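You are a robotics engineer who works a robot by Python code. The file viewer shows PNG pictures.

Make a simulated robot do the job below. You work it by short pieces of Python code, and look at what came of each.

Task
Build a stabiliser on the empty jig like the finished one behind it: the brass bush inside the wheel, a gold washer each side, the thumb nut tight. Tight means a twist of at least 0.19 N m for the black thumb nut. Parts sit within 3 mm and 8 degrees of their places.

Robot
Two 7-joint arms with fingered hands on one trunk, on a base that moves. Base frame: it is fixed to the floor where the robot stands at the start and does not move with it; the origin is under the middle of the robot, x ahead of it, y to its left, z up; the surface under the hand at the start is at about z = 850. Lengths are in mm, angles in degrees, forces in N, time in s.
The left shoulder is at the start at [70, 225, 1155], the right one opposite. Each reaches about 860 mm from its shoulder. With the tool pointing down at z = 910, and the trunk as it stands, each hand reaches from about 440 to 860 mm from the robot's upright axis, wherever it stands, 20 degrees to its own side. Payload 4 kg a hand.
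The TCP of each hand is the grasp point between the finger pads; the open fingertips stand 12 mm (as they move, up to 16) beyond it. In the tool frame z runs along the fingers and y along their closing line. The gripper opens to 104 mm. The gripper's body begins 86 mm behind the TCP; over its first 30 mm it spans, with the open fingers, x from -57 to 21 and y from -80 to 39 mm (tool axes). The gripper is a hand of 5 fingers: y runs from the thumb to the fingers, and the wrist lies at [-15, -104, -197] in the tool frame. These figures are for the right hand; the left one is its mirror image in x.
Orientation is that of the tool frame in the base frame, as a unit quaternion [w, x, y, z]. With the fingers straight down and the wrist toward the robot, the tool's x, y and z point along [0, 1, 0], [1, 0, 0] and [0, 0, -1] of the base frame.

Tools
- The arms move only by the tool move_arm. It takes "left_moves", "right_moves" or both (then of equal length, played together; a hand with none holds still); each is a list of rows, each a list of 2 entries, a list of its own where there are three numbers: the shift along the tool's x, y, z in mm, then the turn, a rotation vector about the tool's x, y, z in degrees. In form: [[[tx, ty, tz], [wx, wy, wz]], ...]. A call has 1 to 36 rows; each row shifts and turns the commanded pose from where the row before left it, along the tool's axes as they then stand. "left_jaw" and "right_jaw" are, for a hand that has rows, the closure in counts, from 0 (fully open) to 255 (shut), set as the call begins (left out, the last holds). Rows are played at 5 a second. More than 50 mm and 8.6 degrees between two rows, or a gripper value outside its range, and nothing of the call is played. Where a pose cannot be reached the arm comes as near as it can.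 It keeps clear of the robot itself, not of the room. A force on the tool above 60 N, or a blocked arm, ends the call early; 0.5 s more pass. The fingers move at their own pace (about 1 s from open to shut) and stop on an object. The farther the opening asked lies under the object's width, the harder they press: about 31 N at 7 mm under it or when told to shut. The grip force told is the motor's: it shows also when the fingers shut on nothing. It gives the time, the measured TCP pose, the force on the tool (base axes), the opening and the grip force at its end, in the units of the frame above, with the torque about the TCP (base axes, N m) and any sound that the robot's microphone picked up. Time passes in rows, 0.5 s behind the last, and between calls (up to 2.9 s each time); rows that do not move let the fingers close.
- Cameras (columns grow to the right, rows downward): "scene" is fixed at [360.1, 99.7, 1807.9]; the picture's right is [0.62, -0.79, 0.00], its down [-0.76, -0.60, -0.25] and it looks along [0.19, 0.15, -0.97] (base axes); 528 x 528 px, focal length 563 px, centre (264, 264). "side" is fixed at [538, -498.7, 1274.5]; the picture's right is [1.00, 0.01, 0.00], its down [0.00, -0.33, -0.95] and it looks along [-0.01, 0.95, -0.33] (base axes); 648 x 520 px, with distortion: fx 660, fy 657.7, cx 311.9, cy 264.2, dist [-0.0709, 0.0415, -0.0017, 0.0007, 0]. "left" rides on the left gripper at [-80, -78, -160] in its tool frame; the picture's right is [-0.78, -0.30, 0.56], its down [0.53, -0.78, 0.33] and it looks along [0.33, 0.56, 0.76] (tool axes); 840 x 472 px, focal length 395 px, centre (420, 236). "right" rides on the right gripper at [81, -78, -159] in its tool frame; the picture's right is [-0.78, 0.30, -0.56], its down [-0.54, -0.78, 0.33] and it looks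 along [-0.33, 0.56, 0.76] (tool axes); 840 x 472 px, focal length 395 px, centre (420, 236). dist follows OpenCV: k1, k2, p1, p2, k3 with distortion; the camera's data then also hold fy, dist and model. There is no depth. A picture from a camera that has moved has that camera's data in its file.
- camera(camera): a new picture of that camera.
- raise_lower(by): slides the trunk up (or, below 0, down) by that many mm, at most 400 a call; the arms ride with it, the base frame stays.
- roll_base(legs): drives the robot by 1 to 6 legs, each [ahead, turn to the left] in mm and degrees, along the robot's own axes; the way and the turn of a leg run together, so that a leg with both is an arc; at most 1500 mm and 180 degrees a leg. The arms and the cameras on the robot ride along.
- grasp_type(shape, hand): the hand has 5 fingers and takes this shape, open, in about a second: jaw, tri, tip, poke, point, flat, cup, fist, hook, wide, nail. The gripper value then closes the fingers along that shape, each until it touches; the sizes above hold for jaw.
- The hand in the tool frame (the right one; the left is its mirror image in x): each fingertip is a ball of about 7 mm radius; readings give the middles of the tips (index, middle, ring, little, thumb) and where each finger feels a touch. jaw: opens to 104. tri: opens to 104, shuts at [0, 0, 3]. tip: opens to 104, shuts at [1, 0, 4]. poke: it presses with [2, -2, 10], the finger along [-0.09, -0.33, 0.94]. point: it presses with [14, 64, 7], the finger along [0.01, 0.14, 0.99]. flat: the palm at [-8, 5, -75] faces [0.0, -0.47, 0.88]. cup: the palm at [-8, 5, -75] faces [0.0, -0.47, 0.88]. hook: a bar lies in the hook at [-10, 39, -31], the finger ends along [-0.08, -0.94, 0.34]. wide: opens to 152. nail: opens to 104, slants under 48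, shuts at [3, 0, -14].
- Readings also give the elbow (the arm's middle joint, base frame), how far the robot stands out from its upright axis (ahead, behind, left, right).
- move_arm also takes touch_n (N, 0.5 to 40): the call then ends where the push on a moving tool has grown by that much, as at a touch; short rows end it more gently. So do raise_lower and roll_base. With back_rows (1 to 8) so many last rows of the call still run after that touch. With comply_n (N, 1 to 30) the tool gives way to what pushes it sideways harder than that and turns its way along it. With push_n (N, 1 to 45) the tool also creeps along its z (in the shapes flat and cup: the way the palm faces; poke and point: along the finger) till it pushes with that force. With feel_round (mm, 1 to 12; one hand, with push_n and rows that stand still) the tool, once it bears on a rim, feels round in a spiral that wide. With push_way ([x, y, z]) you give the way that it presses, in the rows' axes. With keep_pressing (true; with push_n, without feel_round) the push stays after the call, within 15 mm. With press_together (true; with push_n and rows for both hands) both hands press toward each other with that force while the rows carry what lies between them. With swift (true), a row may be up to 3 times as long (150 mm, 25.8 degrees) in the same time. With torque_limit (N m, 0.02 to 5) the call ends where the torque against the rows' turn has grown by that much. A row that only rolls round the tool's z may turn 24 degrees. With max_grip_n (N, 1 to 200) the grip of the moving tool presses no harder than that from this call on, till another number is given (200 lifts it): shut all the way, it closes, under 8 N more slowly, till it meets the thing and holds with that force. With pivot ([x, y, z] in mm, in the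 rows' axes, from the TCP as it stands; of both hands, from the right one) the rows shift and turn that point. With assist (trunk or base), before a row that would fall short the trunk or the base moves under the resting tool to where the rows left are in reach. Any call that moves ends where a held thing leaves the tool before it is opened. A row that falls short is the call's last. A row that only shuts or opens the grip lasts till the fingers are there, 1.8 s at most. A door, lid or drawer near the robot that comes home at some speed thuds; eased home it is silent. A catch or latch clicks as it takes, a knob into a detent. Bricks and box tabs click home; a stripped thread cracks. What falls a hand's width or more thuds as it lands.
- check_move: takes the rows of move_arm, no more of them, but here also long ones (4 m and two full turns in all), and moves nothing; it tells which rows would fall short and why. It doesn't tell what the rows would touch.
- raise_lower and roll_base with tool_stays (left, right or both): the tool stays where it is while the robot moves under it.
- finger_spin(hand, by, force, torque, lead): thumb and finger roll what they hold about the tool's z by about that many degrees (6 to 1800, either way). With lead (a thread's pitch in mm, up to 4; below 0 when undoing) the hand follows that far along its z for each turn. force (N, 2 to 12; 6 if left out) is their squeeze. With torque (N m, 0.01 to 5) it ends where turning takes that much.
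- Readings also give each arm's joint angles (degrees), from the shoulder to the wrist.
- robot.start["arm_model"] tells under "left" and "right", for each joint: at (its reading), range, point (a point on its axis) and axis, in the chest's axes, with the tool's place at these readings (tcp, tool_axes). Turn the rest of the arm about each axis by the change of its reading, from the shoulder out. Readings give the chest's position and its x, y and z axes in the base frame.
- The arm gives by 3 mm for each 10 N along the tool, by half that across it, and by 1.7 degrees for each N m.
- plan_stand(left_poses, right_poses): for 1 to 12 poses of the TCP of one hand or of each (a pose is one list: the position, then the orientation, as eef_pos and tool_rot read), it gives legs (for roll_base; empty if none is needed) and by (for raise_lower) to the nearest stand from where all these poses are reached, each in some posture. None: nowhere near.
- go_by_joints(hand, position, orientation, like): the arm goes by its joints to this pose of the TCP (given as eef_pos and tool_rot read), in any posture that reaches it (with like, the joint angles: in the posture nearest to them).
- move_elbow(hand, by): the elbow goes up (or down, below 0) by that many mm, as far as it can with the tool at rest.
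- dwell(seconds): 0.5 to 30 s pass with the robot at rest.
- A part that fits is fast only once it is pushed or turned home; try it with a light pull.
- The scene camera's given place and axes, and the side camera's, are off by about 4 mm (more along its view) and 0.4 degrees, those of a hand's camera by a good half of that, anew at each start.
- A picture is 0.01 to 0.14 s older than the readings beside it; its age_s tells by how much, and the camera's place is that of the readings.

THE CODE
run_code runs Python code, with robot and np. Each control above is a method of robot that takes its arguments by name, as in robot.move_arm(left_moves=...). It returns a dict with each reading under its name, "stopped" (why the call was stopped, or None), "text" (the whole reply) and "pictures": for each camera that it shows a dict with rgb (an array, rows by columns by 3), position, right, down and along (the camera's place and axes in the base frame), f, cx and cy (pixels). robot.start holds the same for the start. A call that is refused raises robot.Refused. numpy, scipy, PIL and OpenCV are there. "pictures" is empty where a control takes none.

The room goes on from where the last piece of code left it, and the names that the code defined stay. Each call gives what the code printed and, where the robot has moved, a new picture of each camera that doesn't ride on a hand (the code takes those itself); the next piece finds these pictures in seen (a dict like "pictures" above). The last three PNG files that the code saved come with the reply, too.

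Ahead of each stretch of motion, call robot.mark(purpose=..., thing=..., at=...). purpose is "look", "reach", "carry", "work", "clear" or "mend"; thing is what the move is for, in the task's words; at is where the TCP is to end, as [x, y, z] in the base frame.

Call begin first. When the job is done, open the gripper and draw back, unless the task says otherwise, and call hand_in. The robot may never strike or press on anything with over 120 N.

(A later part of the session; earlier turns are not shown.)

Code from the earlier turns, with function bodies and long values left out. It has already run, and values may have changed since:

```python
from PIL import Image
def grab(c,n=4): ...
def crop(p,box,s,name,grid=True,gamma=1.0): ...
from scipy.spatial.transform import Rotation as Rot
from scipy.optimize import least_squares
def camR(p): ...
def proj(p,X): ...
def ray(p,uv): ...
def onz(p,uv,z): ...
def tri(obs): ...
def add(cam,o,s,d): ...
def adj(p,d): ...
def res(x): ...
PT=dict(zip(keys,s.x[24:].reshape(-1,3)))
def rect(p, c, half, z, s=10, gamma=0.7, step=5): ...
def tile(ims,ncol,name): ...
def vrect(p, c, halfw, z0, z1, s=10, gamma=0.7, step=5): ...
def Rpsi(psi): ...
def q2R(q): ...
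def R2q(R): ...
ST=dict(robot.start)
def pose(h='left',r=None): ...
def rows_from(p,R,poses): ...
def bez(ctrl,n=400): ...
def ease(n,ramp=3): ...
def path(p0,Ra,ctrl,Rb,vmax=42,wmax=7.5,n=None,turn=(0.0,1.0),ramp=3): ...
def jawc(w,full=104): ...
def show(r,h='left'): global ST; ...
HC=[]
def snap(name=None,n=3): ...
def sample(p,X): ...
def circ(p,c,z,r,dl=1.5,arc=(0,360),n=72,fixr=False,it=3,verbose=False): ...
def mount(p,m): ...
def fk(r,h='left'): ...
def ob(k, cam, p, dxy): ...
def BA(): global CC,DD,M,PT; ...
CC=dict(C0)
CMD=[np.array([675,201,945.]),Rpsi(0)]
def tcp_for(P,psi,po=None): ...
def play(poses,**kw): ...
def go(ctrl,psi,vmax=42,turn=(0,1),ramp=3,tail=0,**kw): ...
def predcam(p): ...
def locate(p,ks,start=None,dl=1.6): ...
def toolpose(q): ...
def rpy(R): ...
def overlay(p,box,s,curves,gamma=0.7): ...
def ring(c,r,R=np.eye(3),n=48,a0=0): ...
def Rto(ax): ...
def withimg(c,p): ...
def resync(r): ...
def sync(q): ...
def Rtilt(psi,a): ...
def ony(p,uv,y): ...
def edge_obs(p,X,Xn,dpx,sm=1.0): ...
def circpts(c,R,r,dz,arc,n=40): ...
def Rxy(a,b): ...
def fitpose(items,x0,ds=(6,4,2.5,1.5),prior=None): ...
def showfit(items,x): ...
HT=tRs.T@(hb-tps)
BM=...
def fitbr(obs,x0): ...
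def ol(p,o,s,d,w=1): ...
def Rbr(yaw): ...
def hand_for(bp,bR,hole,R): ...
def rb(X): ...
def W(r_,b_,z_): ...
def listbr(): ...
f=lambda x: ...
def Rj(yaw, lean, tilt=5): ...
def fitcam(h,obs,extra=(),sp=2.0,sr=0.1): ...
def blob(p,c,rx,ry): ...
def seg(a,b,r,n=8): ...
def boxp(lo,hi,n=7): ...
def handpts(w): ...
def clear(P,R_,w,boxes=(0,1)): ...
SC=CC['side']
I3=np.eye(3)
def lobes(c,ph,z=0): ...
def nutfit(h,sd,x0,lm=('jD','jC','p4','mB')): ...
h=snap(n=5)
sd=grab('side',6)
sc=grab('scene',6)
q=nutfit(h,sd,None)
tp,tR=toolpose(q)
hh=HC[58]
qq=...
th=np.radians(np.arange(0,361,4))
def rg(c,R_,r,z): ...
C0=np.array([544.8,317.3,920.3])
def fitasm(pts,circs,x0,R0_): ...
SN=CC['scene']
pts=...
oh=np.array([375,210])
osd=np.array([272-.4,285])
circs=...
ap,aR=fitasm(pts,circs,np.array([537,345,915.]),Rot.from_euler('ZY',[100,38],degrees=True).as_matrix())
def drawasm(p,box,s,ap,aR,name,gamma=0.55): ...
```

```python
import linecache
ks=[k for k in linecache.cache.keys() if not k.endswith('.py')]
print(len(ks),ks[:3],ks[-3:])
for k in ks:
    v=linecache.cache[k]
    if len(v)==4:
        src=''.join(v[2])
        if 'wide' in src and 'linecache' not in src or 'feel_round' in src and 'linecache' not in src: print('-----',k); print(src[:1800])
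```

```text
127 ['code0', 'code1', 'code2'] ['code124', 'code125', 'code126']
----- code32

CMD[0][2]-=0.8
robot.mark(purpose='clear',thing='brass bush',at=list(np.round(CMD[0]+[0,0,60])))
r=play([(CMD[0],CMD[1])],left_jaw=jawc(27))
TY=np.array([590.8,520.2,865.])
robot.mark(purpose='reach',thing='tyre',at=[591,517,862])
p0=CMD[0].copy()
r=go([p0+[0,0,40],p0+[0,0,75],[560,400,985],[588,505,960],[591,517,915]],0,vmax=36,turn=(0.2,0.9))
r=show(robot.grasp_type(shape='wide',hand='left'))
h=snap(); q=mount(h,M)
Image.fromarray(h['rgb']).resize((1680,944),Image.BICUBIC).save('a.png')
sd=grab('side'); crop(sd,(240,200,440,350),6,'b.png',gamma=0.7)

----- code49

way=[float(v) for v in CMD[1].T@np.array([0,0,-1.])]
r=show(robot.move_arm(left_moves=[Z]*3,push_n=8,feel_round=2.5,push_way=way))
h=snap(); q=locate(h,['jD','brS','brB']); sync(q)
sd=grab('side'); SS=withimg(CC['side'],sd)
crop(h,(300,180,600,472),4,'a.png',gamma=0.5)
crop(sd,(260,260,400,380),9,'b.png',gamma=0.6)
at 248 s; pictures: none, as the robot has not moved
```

```python
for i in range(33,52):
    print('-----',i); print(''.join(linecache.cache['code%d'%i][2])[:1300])
idx=[i for i,p in enumerate(HC)]
print([(i,np.round(p['tcp']).astype(int).tolist()) for i,p in enumerate(HC[:34])])
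```

```text
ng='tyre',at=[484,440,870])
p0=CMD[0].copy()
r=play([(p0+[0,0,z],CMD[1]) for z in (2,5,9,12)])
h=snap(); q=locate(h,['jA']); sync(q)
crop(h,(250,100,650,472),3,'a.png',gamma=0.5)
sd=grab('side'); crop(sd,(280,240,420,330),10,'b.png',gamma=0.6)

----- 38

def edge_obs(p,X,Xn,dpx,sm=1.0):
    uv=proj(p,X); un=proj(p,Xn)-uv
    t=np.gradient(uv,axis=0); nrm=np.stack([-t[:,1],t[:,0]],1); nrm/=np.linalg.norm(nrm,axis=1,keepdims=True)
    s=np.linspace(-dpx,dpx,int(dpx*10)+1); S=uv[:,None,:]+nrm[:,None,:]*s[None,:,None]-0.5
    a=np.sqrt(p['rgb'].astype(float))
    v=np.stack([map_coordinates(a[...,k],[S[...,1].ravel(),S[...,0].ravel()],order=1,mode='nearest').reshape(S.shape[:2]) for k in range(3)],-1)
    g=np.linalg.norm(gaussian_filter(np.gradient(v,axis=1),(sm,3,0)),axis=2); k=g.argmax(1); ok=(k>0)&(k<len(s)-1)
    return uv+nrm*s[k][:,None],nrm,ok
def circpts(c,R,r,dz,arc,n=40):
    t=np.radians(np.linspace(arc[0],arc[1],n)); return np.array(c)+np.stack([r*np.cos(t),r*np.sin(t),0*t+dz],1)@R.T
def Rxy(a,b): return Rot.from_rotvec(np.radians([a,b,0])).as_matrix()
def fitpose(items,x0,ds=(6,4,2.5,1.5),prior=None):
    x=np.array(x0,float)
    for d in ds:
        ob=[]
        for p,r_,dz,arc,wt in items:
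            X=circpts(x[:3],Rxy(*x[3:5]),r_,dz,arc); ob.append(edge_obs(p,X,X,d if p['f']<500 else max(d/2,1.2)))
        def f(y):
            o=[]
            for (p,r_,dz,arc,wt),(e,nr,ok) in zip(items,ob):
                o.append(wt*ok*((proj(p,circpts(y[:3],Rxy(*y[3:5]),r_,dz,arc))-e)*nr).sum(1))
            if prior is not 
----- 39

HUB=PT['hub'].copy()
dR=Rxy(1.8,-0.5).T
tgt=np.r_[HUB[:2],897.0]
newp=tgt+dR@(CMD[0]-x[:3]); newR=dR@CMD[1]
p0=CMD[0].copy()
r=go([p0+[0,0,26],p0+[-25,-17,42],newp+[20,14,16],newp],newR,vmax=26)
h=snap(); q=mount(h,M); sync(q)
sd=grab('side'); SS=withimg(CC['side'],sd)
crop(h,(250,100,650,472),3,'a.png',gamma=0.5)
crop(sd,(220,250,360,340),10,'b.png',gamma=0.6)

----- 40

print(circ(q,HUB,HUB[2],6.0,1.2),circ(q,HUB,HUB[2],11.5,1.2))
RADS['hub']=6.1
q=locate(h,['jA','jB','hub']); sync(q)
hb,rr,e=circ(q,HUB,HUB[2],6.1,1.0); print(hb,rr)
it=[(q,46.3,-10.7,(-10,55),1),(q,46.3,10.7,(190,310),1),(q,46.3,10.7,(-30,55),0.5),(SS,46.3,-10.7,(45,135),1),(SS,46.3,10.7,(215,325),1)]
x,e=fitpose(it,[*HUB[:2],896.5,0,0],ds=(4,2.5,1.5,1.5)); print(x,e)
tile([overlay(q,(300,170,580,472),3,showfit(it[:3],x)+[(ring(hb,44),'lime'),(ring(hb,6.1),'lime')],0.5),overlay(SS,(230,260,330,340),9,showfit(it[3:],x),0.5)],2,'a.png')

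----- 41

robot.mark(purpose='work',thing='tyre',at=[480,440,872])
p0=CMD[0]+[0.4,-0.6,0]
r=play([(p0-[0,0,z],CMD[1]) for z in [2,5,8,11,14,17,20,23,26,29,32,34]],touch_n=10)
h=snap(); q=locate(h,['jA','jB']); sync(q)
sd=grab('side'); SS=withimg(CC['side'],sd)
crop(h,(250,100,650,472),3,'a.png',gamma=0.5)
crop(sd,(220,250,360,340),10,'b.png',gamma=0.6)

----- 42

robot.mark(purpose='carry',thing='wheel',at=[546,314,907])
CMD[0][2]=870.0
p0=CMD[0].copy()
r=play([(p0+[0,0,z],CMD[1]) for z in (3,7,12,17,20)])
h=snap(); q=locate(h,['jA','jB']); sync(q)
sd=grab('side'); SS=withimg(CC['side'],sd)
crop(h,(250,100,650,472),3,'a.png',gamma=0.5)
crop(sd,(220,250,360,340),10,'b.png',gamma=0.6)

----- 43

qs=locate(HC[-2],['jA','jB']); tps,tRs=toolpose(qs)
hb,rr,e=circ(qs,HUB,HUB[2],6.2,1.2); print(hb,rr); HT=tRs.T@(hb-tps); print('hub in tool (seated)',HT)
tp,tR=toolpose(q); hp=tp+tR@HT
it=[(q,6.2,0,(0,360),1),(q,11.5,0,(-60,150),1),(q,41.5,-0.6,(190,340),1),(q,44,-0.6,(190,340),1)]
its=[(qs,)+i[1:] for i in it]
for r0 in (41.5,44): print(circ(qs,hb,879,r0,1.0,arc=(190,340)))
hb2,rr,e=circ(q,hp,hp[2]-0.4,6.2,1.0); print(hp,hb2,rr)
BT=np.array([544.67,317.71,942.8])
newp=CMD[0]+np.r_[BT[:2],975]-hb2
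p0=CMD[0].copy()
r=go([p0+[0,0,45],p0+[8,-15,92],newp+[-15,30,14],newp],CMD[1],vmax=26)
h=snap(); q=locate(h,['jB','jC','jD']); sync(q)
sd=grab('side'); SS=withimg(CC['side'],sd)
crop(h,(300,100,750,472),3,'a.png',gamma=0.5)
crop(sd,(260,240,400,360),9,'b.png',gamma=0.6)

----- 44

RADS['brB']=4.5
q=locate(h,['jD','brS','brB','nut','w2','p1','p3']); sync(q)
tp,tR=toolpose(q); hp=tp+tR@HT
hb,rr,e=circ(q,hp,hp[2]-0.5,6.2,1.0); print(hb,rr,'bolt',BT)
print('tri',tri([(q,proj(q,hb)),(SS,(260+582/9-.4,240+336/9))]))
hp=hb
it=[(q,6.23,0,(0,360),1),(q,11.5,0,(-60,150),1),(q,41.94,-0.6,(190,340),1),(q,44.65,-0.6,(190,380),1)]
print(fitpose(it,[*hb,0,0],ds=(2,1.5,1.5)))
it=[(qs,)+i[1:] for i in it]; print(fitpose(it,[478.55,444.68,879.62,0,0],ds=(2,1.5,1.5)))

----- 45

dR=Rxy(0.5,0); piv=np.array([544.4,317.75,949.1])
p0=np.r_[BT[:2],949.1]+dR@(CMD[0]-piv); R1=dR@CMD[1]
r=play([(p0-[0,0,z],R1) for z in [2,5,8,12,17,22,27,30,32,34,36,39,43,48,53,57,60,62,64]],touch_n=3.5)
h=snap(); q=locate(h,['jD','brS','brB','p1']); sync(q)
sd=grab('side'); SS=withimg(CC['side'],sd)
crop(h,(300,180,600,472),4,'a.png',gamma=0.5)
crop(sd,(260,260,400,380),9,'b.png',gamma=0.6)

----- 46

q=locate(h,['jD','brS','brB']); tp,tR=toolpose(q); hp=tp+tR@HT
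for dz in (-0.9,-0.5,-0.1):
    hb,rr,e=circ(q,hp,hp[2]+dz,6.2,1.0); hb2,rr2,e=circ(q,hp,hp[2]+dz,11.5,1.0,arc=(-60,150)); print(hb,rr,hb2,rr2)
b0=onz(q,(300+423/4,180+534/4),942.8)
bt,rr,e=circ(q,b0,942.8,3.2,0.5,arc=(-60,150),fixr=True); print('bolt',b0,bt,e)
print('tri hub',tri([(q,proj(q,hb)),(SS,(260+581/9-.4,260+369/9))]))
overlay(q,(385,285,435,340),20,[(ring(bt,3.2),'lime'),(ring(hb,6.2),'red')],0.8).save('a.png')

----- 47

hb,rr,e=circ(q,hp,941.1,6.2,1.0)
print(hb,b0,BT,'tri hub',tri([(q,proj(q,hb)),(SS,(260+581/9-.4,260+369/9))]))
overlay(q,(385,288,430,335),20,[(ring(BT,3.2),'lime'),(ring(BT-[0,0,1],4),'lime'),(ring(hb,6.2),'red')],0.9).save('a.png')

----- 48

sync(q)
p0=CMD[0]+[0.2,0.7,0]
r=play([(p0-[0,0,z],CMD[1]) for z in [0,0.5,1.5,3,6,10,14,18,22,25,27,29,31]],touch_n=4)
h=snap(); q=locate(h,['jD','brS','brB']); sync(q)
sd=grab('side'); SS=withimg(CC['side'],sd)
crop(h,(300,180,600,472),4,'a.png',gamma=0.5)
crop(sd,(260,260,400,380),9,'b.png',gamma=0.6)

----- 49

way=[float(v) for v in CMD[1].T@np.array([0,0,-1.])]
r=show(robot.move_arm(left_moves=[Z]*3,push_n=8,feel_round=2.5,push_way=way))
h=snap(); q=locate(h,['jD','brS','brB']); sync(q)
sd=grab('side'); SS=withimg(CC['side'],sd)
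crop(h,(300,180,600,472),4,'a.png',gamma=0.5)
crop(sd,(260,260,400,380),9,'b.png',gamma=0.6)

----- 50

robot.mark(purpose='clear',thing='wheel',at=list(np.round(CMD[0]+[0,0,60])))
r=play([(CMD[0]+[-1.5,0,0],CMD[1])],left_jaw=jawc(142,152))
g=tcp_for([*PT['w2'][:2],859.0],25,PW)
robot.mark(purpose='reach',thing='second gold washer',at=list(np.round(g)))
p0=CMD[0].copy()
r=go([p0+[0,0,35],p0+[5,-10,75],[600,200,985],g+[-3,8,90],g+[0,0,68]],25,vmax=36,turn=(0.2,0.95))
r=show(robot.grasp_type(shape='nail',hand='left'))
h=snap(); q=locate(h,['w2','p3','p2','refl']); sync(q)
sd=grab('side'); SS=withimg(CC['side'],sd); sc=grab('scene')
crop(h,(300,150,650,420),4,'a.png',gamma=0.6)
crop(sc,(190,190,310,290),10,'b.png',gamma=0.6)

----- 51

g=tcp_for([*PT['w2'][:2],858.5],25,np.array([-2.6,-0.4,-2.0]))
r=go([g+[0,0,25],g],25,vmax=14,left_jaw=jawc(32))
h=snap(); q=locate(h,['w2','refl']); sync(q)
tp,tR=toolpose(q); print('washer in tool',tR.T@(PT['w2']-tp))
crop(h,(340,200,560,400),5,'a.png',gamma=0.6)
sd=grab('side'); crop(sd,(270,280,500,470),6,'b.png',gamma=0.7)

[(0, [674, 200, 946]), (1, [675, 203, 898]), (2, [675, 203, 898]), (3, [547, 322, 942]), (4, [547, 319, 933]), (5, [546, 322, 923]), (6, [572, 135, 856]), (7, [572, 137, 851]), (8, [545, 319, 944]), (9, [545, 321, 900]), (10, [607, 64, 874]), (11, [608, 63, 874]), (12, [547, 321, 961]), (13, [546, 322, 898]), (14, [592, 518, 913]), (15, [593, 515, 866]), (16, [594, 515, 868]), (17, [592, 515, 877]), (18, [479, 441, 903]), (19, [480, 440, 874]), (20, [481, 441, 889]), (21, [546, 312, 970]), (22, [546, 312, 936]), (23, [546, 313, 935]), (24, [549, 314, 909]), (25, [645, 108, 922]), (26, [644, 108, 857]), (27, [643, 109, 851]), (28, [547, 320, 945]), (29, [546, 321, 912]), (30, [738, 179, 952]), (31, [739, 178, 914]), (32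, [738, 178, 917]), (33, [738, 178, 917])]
at 248 s; pictures: none, as the robot has not moved
```

```python
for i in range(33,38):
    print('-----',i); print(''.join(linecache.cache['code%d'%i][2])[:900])
print('HT',HT)
Image.fromarray(HC[24]['rgb']).resize((1260,708),Image.BICUBIC).save('a.png')
Image.fromarray(HC[14]['rgb']).resize((1260,708),Image.BICUBIC).save('b.png')
crop(HC[1],(250,150,650,472),3,'c.png',gamma=0.6)
print(robot.start['arm_model']['left']['range'])
```

```text
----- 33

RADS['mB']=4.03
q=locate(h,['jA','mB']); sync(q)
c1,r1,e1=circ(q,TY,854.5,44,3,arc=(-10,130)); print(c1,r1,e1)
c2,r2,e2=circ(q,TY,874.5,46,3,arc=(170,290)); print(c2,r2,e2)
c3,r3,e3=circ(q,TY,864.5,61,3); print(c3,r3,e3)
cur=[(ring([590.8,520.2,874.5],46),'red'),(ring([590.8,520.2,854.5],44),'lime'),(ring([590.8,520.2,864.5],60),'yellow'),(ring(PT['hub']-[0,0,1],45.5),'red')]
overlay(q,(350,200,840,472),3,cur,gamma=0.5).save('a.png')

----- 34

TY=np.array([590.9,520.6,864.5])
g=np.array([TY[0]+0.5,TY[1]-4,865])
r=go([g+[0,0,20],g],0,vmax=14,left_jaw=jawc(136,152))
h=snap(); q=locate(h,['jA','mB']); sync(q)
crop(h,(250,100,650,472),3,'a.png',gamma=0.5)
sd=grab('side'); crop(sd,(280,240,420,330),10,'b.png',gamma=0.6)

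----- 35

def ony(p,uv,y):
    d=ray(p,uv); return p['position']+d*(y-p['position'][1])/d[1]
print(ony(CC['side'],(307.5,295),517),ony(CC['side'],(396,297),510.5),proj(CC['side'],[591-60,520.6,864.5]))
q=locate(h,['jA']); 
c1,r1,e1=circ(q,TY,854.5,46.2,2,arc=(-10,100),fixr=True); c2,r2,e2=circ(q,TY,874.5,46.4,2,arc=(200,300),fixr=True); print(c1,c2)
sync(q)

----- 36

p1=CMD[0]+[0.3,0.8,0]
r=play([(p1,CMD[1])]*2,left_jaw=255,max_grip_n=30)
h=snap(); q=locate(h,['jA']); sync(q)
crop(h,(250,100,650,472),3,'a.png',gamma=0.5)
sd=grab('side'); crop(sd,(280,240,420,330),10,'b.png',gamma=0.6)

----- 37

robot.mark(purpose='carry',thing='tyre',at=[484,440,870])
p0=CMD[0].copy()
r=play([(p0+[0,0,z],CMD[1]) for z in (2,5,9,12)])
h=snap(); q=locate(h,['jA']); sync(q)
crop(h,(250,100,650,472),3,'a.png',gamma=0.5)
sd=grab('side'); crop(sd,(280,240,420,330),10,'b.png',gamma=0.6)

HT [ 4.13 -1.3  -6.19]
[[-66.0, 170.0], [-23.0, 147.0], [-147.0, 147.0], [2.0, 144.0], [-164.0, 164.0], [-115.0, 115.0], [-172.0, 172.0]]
at 248 s; pictures: a.png, b.png, c.png
```

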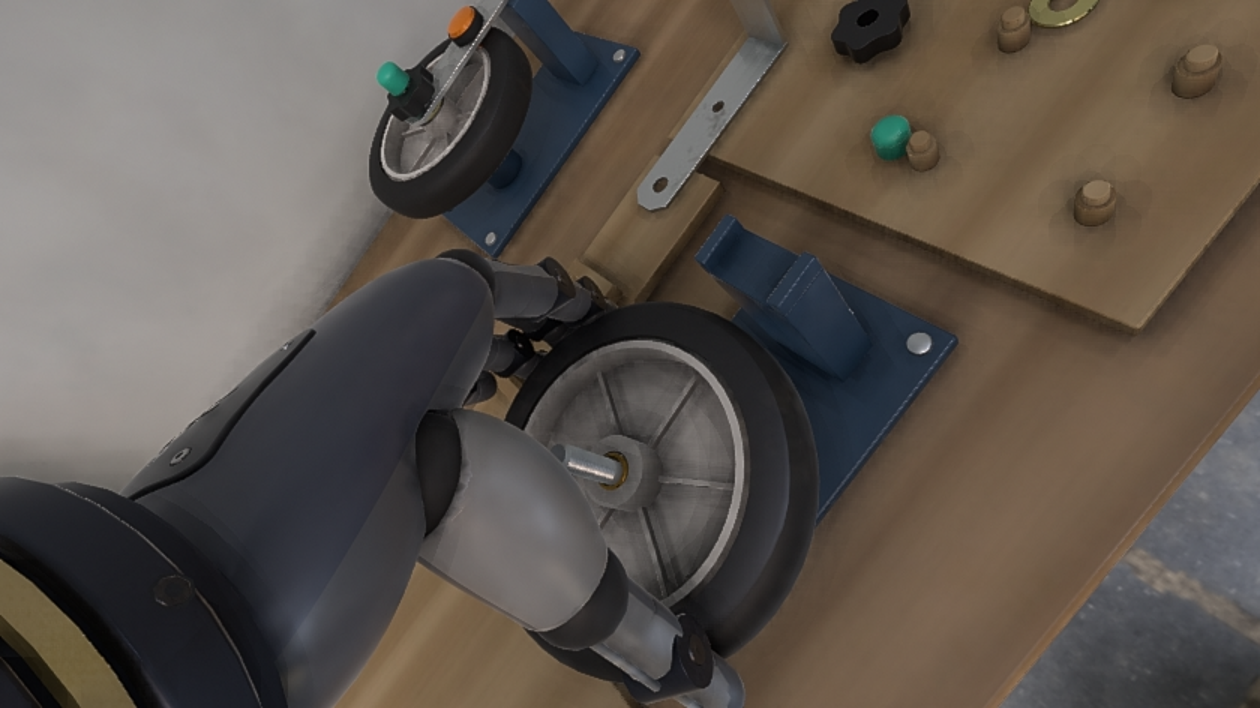

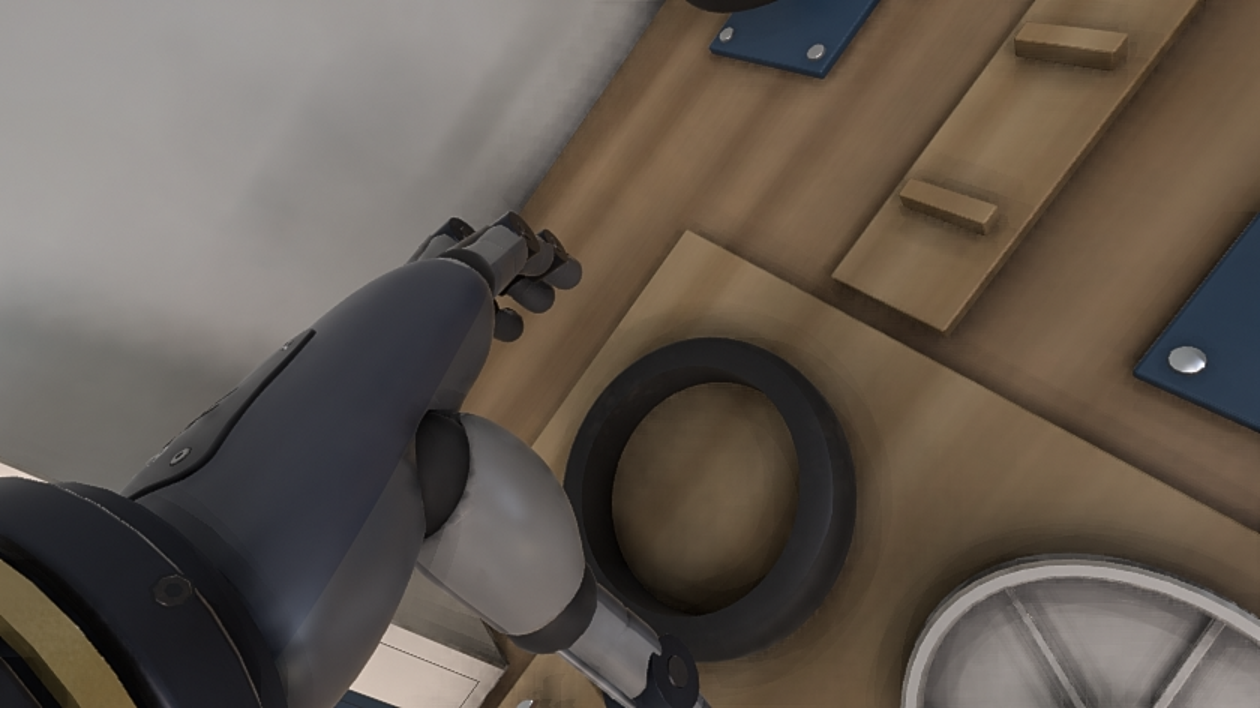

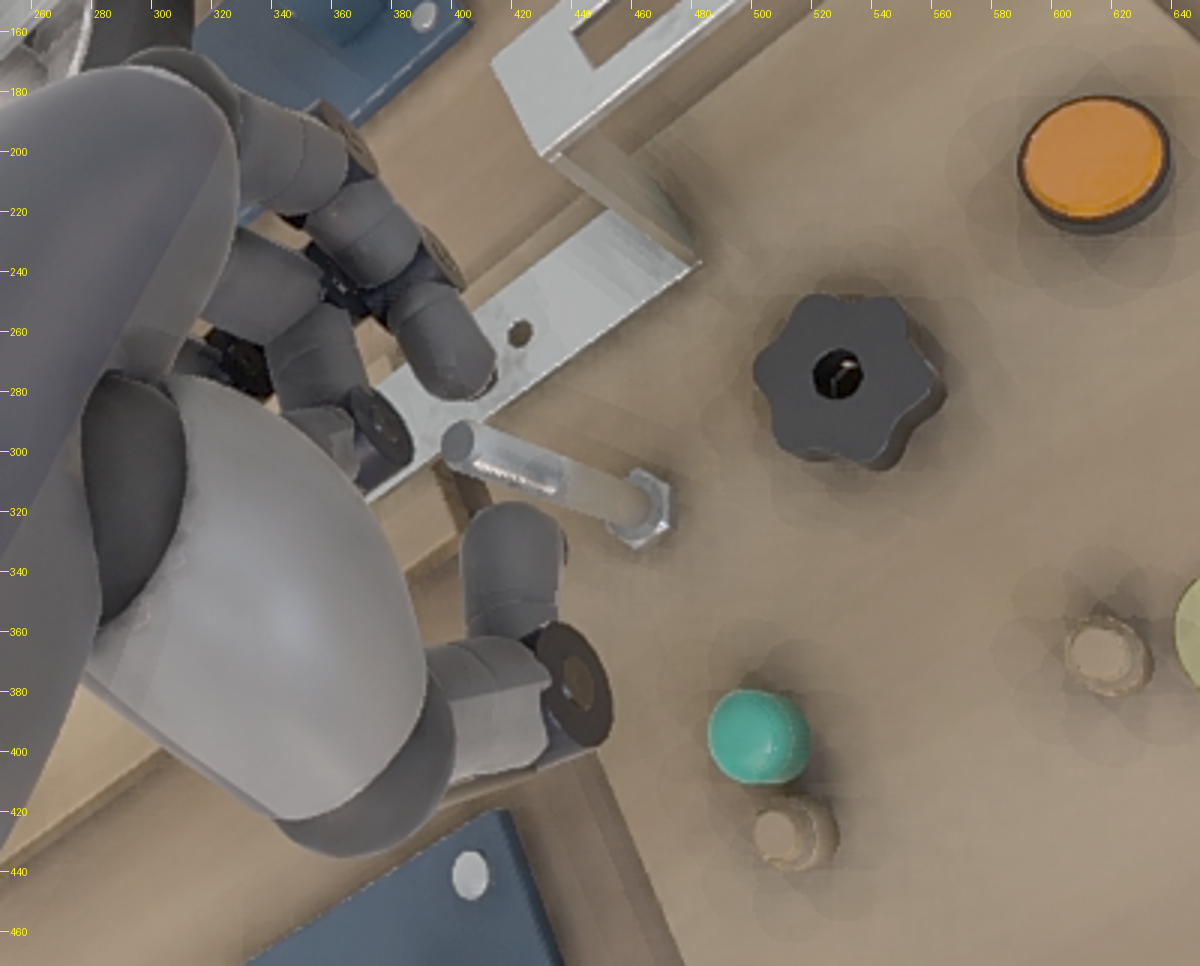

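```python
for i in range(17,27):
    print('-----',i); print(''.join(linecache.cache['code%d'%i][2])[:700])
crop(HC[3],(400,260,540,380),8,'a.png',gamma=0.5); crop(HC[5],(400,260,540,380),8,'b.png',gamma=0.5); crop(HC[8],(400,260,540,380),8,'c.png',gamma=0.5)
```

```text
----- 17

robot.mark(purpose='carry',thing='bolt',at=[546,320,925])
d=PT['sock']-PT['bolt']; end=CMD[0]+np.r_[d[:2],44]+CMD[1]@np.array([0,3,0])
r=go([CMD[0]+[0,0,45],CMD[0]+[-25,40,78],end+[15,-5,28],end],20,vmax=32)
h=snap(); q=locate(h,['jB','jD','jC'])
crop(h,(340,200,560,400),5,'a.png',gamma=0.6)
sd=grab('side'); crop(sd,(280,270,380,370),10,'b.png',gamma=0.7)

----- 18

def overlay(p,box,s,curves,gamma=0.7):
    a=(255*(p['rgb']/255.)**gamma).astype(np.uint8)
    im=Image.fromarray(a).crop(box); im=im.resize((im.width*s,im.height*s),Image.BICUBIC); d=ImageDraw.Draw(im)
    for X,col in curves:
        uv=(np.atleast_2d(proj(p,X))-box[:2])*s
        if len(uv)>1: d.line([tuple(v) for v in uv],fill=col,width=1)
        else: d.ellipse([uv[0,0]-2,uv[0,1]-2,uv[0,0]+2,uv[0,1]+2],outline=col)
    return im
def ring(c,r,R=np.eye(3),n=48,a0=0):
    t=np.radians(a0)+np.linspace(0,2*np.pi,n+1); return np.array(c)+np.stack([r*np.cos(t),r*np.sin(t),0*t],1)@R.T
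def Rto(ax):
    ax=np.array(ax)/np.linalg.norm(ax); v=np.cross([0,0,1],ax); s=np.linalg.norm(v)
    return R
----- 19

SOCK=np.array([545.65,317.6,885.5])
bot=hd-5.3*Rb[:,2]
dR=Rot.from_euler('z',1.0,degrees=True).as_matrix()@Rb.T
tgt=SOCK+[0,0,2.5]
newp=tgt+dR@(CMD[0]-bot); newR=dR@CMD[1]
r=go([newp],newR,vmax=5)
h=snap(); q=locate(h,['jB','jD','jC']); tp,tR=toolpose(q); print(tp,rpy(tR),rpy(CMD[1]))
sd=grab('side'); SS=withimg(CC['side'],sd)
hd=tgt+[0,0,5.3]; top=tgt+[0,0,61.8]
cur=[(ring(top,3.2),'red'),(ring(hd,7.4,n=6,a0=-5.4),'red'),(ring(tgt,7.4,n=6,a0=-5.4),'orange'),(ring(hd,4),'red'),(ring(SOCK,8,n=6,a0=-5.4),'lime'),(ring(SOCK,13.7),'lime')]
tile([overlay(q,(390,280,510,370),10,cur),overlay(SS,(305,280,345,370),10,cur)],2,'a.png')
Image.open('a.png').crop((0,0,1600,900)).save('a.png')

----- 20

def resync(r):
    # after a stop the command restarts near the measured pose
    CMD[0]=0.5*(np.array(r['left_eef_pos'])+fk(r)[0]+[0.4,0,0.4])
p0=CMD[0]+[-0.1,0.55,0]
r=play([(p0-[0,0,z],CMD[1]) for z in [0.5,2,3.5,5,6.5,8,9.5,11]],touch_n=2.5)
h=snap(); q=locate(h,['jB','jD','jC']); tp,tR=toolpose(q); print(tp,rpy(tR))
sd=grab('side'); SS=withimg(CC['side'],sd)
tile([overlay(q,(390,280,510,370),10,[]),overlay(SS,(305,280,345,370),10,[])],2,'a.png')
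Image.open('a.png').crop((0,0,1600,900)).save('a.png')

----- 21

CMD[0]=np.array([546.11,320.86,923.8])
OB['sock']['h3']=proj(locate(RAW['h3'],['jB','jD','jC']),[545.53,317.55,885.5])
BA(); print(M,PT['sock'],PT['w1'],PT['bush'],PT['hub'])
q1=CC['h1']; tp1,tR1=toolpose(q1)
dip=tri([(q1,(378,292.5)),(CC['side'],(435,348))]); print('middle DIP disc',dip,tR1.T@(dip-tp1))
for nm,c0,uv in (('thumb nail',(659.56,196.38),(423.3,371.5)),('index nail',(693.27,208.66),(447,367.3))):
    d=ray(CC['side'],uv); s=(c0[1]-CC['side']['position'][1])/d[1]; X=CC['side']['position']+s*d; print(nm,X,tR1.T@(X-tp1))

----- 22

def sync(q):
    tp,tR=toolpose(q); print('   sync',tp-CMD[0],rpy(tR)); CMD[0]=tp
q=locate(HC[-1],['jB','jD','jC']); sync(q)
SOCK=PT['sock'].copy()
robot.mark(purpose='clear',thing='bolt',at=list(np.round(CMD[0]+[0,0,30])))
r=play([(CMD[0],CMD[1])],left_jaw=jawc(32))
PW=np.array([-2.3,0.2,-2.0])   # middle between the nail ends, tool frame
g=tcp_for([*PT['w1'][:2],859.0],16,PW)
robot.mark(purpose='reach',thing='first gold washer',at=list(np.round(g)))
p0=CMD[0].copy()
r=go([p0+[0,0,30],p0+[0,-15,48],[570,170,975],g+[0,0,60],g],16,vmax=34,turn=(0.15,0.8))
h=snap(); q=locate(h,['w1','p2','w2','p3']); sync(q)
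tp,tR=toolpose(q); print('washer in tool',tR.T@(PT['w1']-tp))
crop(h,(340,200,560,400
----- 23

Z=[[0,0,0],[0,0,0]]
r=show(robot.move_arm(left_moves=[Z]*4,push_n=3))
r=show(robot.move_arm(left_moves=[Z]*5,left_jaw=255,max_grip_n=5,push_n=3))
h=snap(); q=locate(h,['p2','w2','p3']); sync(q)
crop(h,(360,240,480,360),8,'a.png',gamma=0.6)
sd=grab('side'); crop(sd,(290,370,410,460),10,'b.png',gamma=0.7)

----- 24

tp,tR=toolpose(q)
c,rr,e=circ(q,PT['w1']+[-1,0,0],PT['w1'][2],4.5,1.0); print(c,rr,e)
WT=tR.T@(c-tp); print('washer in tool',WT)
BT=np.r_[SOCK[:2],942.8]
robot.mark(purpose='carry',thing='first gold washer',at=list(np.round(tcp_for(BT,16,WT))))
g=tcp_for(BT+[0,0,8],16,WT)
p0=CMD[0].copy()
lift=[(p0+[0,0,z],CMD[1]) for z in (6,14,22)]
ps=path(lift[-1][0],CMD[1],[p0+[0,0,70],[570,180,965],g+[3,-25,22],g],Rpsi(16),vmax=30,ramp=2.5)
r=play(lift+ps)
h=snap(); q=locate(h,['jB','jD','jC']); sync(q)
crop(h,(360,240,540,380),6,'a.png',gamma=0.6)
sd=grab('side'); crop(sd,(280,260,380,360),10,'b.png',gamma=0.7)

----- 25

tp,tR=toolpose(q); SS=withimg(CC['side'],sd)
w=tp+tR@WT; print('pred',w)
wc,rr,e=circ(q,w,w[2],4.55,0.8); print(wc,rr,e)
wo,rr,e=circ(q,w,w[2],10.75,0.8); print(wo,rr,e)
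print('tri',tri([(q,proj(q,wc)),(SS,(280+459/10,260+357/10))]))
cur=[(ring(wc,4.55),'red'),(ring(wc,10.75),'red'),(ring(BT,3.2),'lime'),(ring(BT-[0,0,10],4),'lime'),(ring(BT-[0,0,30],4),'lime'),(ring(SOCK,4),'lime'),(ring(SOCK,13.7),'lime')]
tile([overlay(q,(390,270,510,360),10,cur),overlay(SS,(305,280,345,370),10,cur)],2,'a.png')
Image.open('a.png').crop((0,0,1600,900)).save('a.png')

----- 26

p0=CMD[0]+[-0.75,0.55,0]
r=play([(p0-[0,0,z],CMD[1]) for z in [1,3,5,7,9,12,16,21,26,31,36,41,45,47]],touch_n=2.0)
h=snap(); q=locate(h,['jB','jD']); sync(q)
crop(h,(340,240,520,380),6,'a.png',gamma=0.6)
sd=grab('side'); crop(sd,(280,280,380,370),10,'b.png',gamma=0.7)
at 248 s; pictures: a.png, b.png, c.png
```

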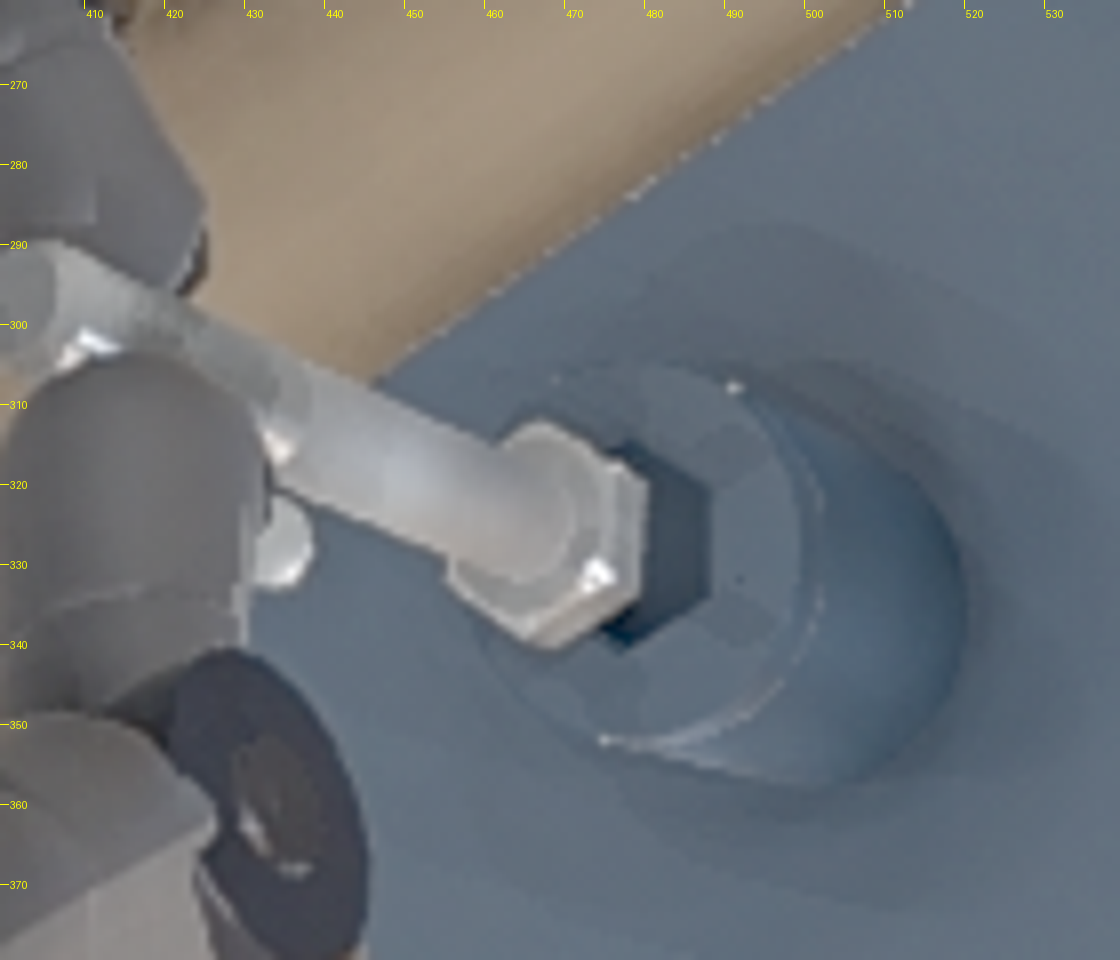

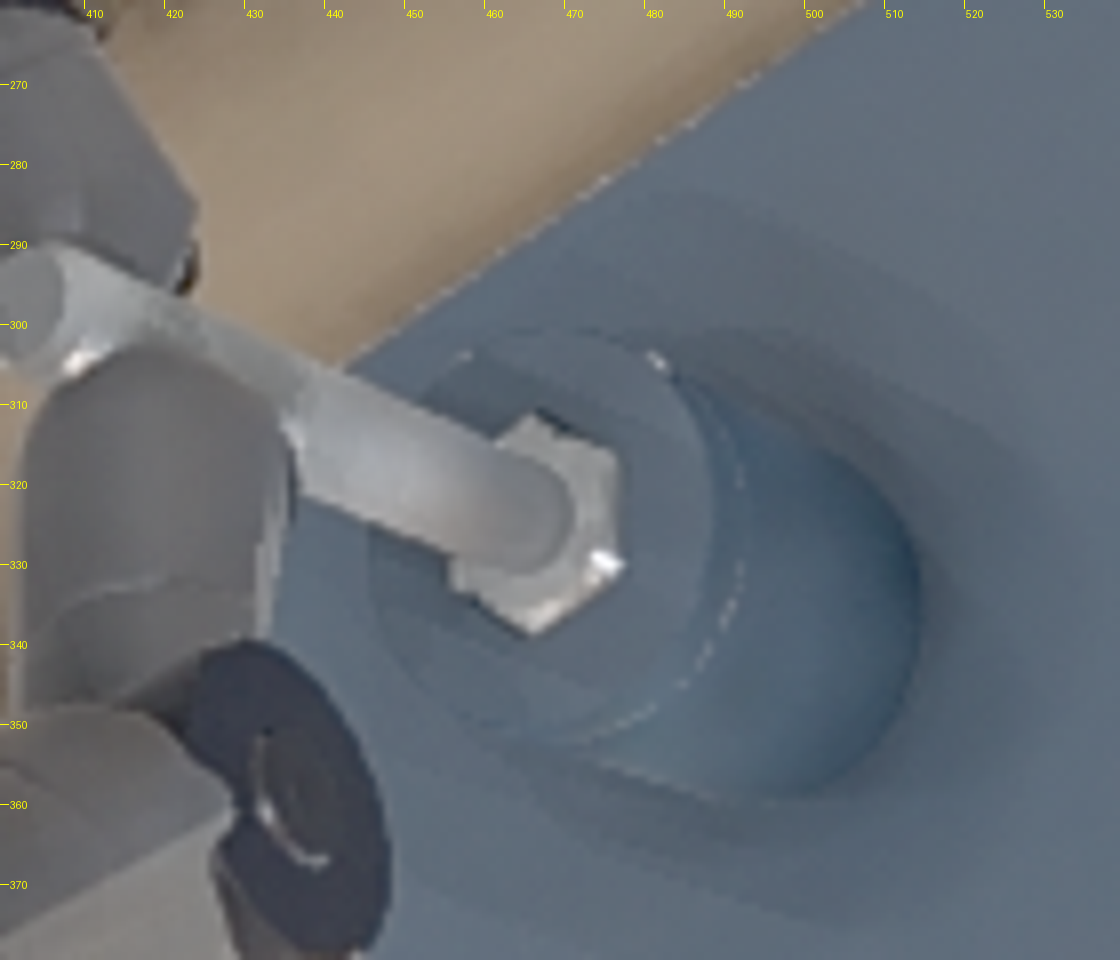

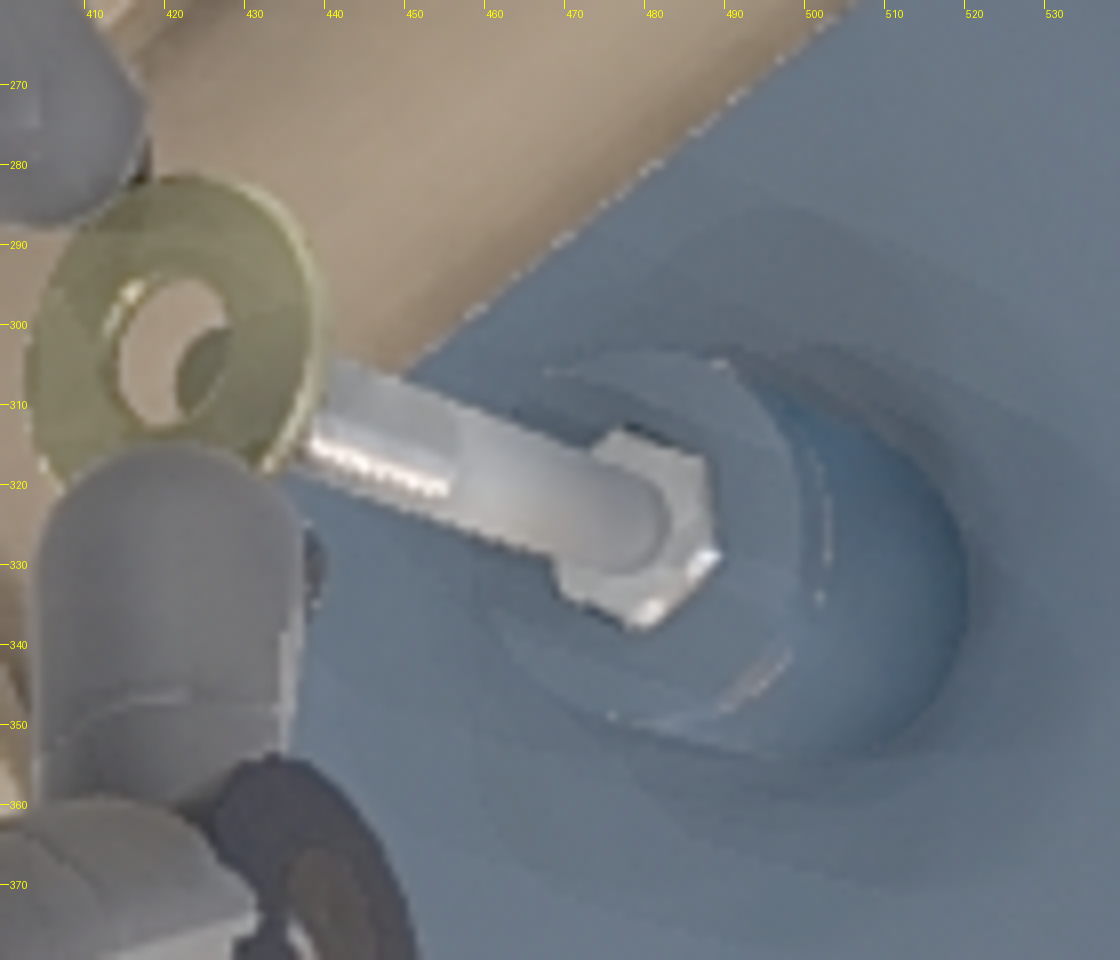

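```python
circs[1]=(SC,48,-30)+circs[1][3:]
ap,aR=fitasm(pts,circs,ap,aR)
CMD[0],CMD[1]=tp.copy(),tR.copy()
Wc=ap+aR@np.array([0,0,-19.]); AX=aR[:,2]
Rg=aR@np.diag([1,-1,-1.])
WT_=np.array([4,-1,2.5])
Pg=Wc-Rg@WT_; Ph=Pg+72*AX
ps1=path(CMD[0],CMD[1],[CMD[0]+30*AX,Ph-8*AX+[0,-6,6],Ph],Rg,vmax=14,wmax=6.5,turn=(0.22,1.0))
print(len(ps1))
for P,R_ in ps1:
    print([np.round(aR.T@(P+R_@np.array(v)-ap)).astype(int).tolist() for v in [(-3.4,24.8,8.5),(6.2,-23,5.7),(8.5,-3.7,-49),(58,10,-40)]])
Rf=Rbr(-65.5)@np.diag([1,-1,-1.]); Wf=np.array([544.8,317.5,901.3]); Pf=Wf-Rf@WT_
Rm=Rbr(70)@np.diag([1,-1,-1.])
seq=ps1+[(Pg,Rg),(Pg+[0,0,30],Rg),(Wf+[0,0,50]-Rm@WT_,Rm)]+[(Wf+[0,0,50]-Rbr(a)@np.diag([1,-1,-1.])@WT_,Rbr(a)@np.diag([1,-1,-1.])) for a in (40,10,-20,-45,-65.5)]+[(Pf,Rf)]
c=robot.check_move(left_moves=rows_from(CMD[0],CMD[1],seq)); print(len(seq),c['text'])
print(c.keys())
```

```text
hole [535.83 333.67 916.95] ZYX [ 77.01  37.22 -23.38] axis [-0.26  0.63  0.73] res [-0.8  0.6  0.5 -0.1  0.8  0.4  0.1  0.4 -0.1 -1.1  0.5 -2.   1.5  0.8  0.1  0.3  0.2  0.5  1.5  2.1  3.   3.1 -1.3 -0.7 -0.2  0.4  0.2 -1.8 -1.8
 -2.  -0.4]
13
[[-8, -35, -5], [-27, 9, 2], [-49, -24, 45], [-6, -15, 72]]
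[[-8, -35, -2], [-27, 9, 6], [-49, -24, 48], [-6, -14, 75]]
[[-8, -35, 3], [-27, 10, 11], [-49, -23, 53], [-5, -14, 80]]
[[-8, -34, 9], [-25, 11, 17], [-47, -22, 60], [-2, -13, 86]]
[[-9, -34, 14], [-23, 12, 22], [-42, -18, 68], [5, -12, 89]]
[[-10, -34, 19], [-20, 13, 27], [-37, -15, 75], [12, -11, 92]]
[[-10, -33, 24], [-17, 15, 32], [-31, -11, 82], [20, -11, 94]]
[[-11, -32, 29], [-14, 16, 37], [-24, -8, 88], [27, -10, 96]]
[[-10, -30, 34], [-10, 18, 41], [-17, -4, 94], [35, -10, 97]]
[[-10, -28, 39], [-6, 20, 45], [-9, -1, 99], [42, -10, 97]]
[[-9, -27, 43], [-2, 21, 48], [-2, 1, 102], [49, -10, 96]]
[[-8, -26, 46], [1, 22, 49], [3, 2, 104], [53, -11, 96]]
[[-7, -26, 47], [2, 22, 50], [4, 3, 105], [54, -11, 96]]
22 every row is in reach
left fingertips at the last pose, as now bent (base frame): [[520.0, 310.0, 900.0], [550.0, 313.0, 951.0], [560.0, 300.0, 960.0], [565.0, 289.0, 965.0], [565.0, 331.0, 901.0]]
dict_keys(['stopped', 'text', 'every row is in reach', 'left fingertips at the last pose, as now bent (base frame)', 'pictures'])
at 248 s; pictures: scene, side
```

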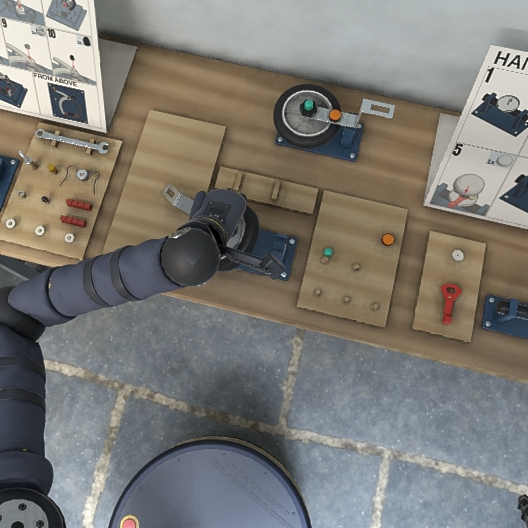

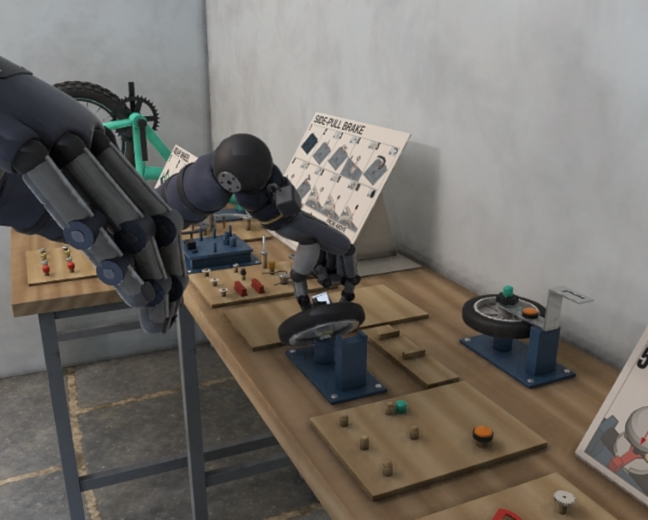

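```python
robot.mark(purpose='mend',thing='wheel',at=[float(v) for v in np.round(Pg)])
r=play(ps1)
print(r['left_joint angles'])
h=snap(n=5); sd=grab('side',6); sc=grab('scene',6)
Image.fromarray(h['rgb']).resize((1680,944),Image.BICUBIC).save('h0.png')
drawasm(withimg(SC,sd),(265,275,375,375),10,ap,aR,'sd.png'); drawasm(withimg(SN,sc),(150,170,300,290),7,ap,aR,'sc.png')
```

```text
t 251.1 stop None | pos [522.2 364.8 960.3] rpy [-39.3  -18.42   1.41] F [0.2, -0.4, 1.0] T [0.03, 0.01, -0.02] w 36.7 gf 0.0
    left_fingertips: [[0.2, 25.1, 4.1], [9.1, -3.7, -47.4], [24.9, -6.8, -56.9], [37.1, -8.4, -60.5], [-0.5, -25.5, 3.3]]
    left joints allow a turn about the tool's z of: [160.0, -170.0]
   cmd [521.53 365.57 960.26] fk [521.95 364.59 960.31]
[-5.5, 58.4, 16.0, 105.7, 95.1, -47.2, 5.1]
at 251 s; pictures: scene, side, h0.png, sd.png, sc.png
```

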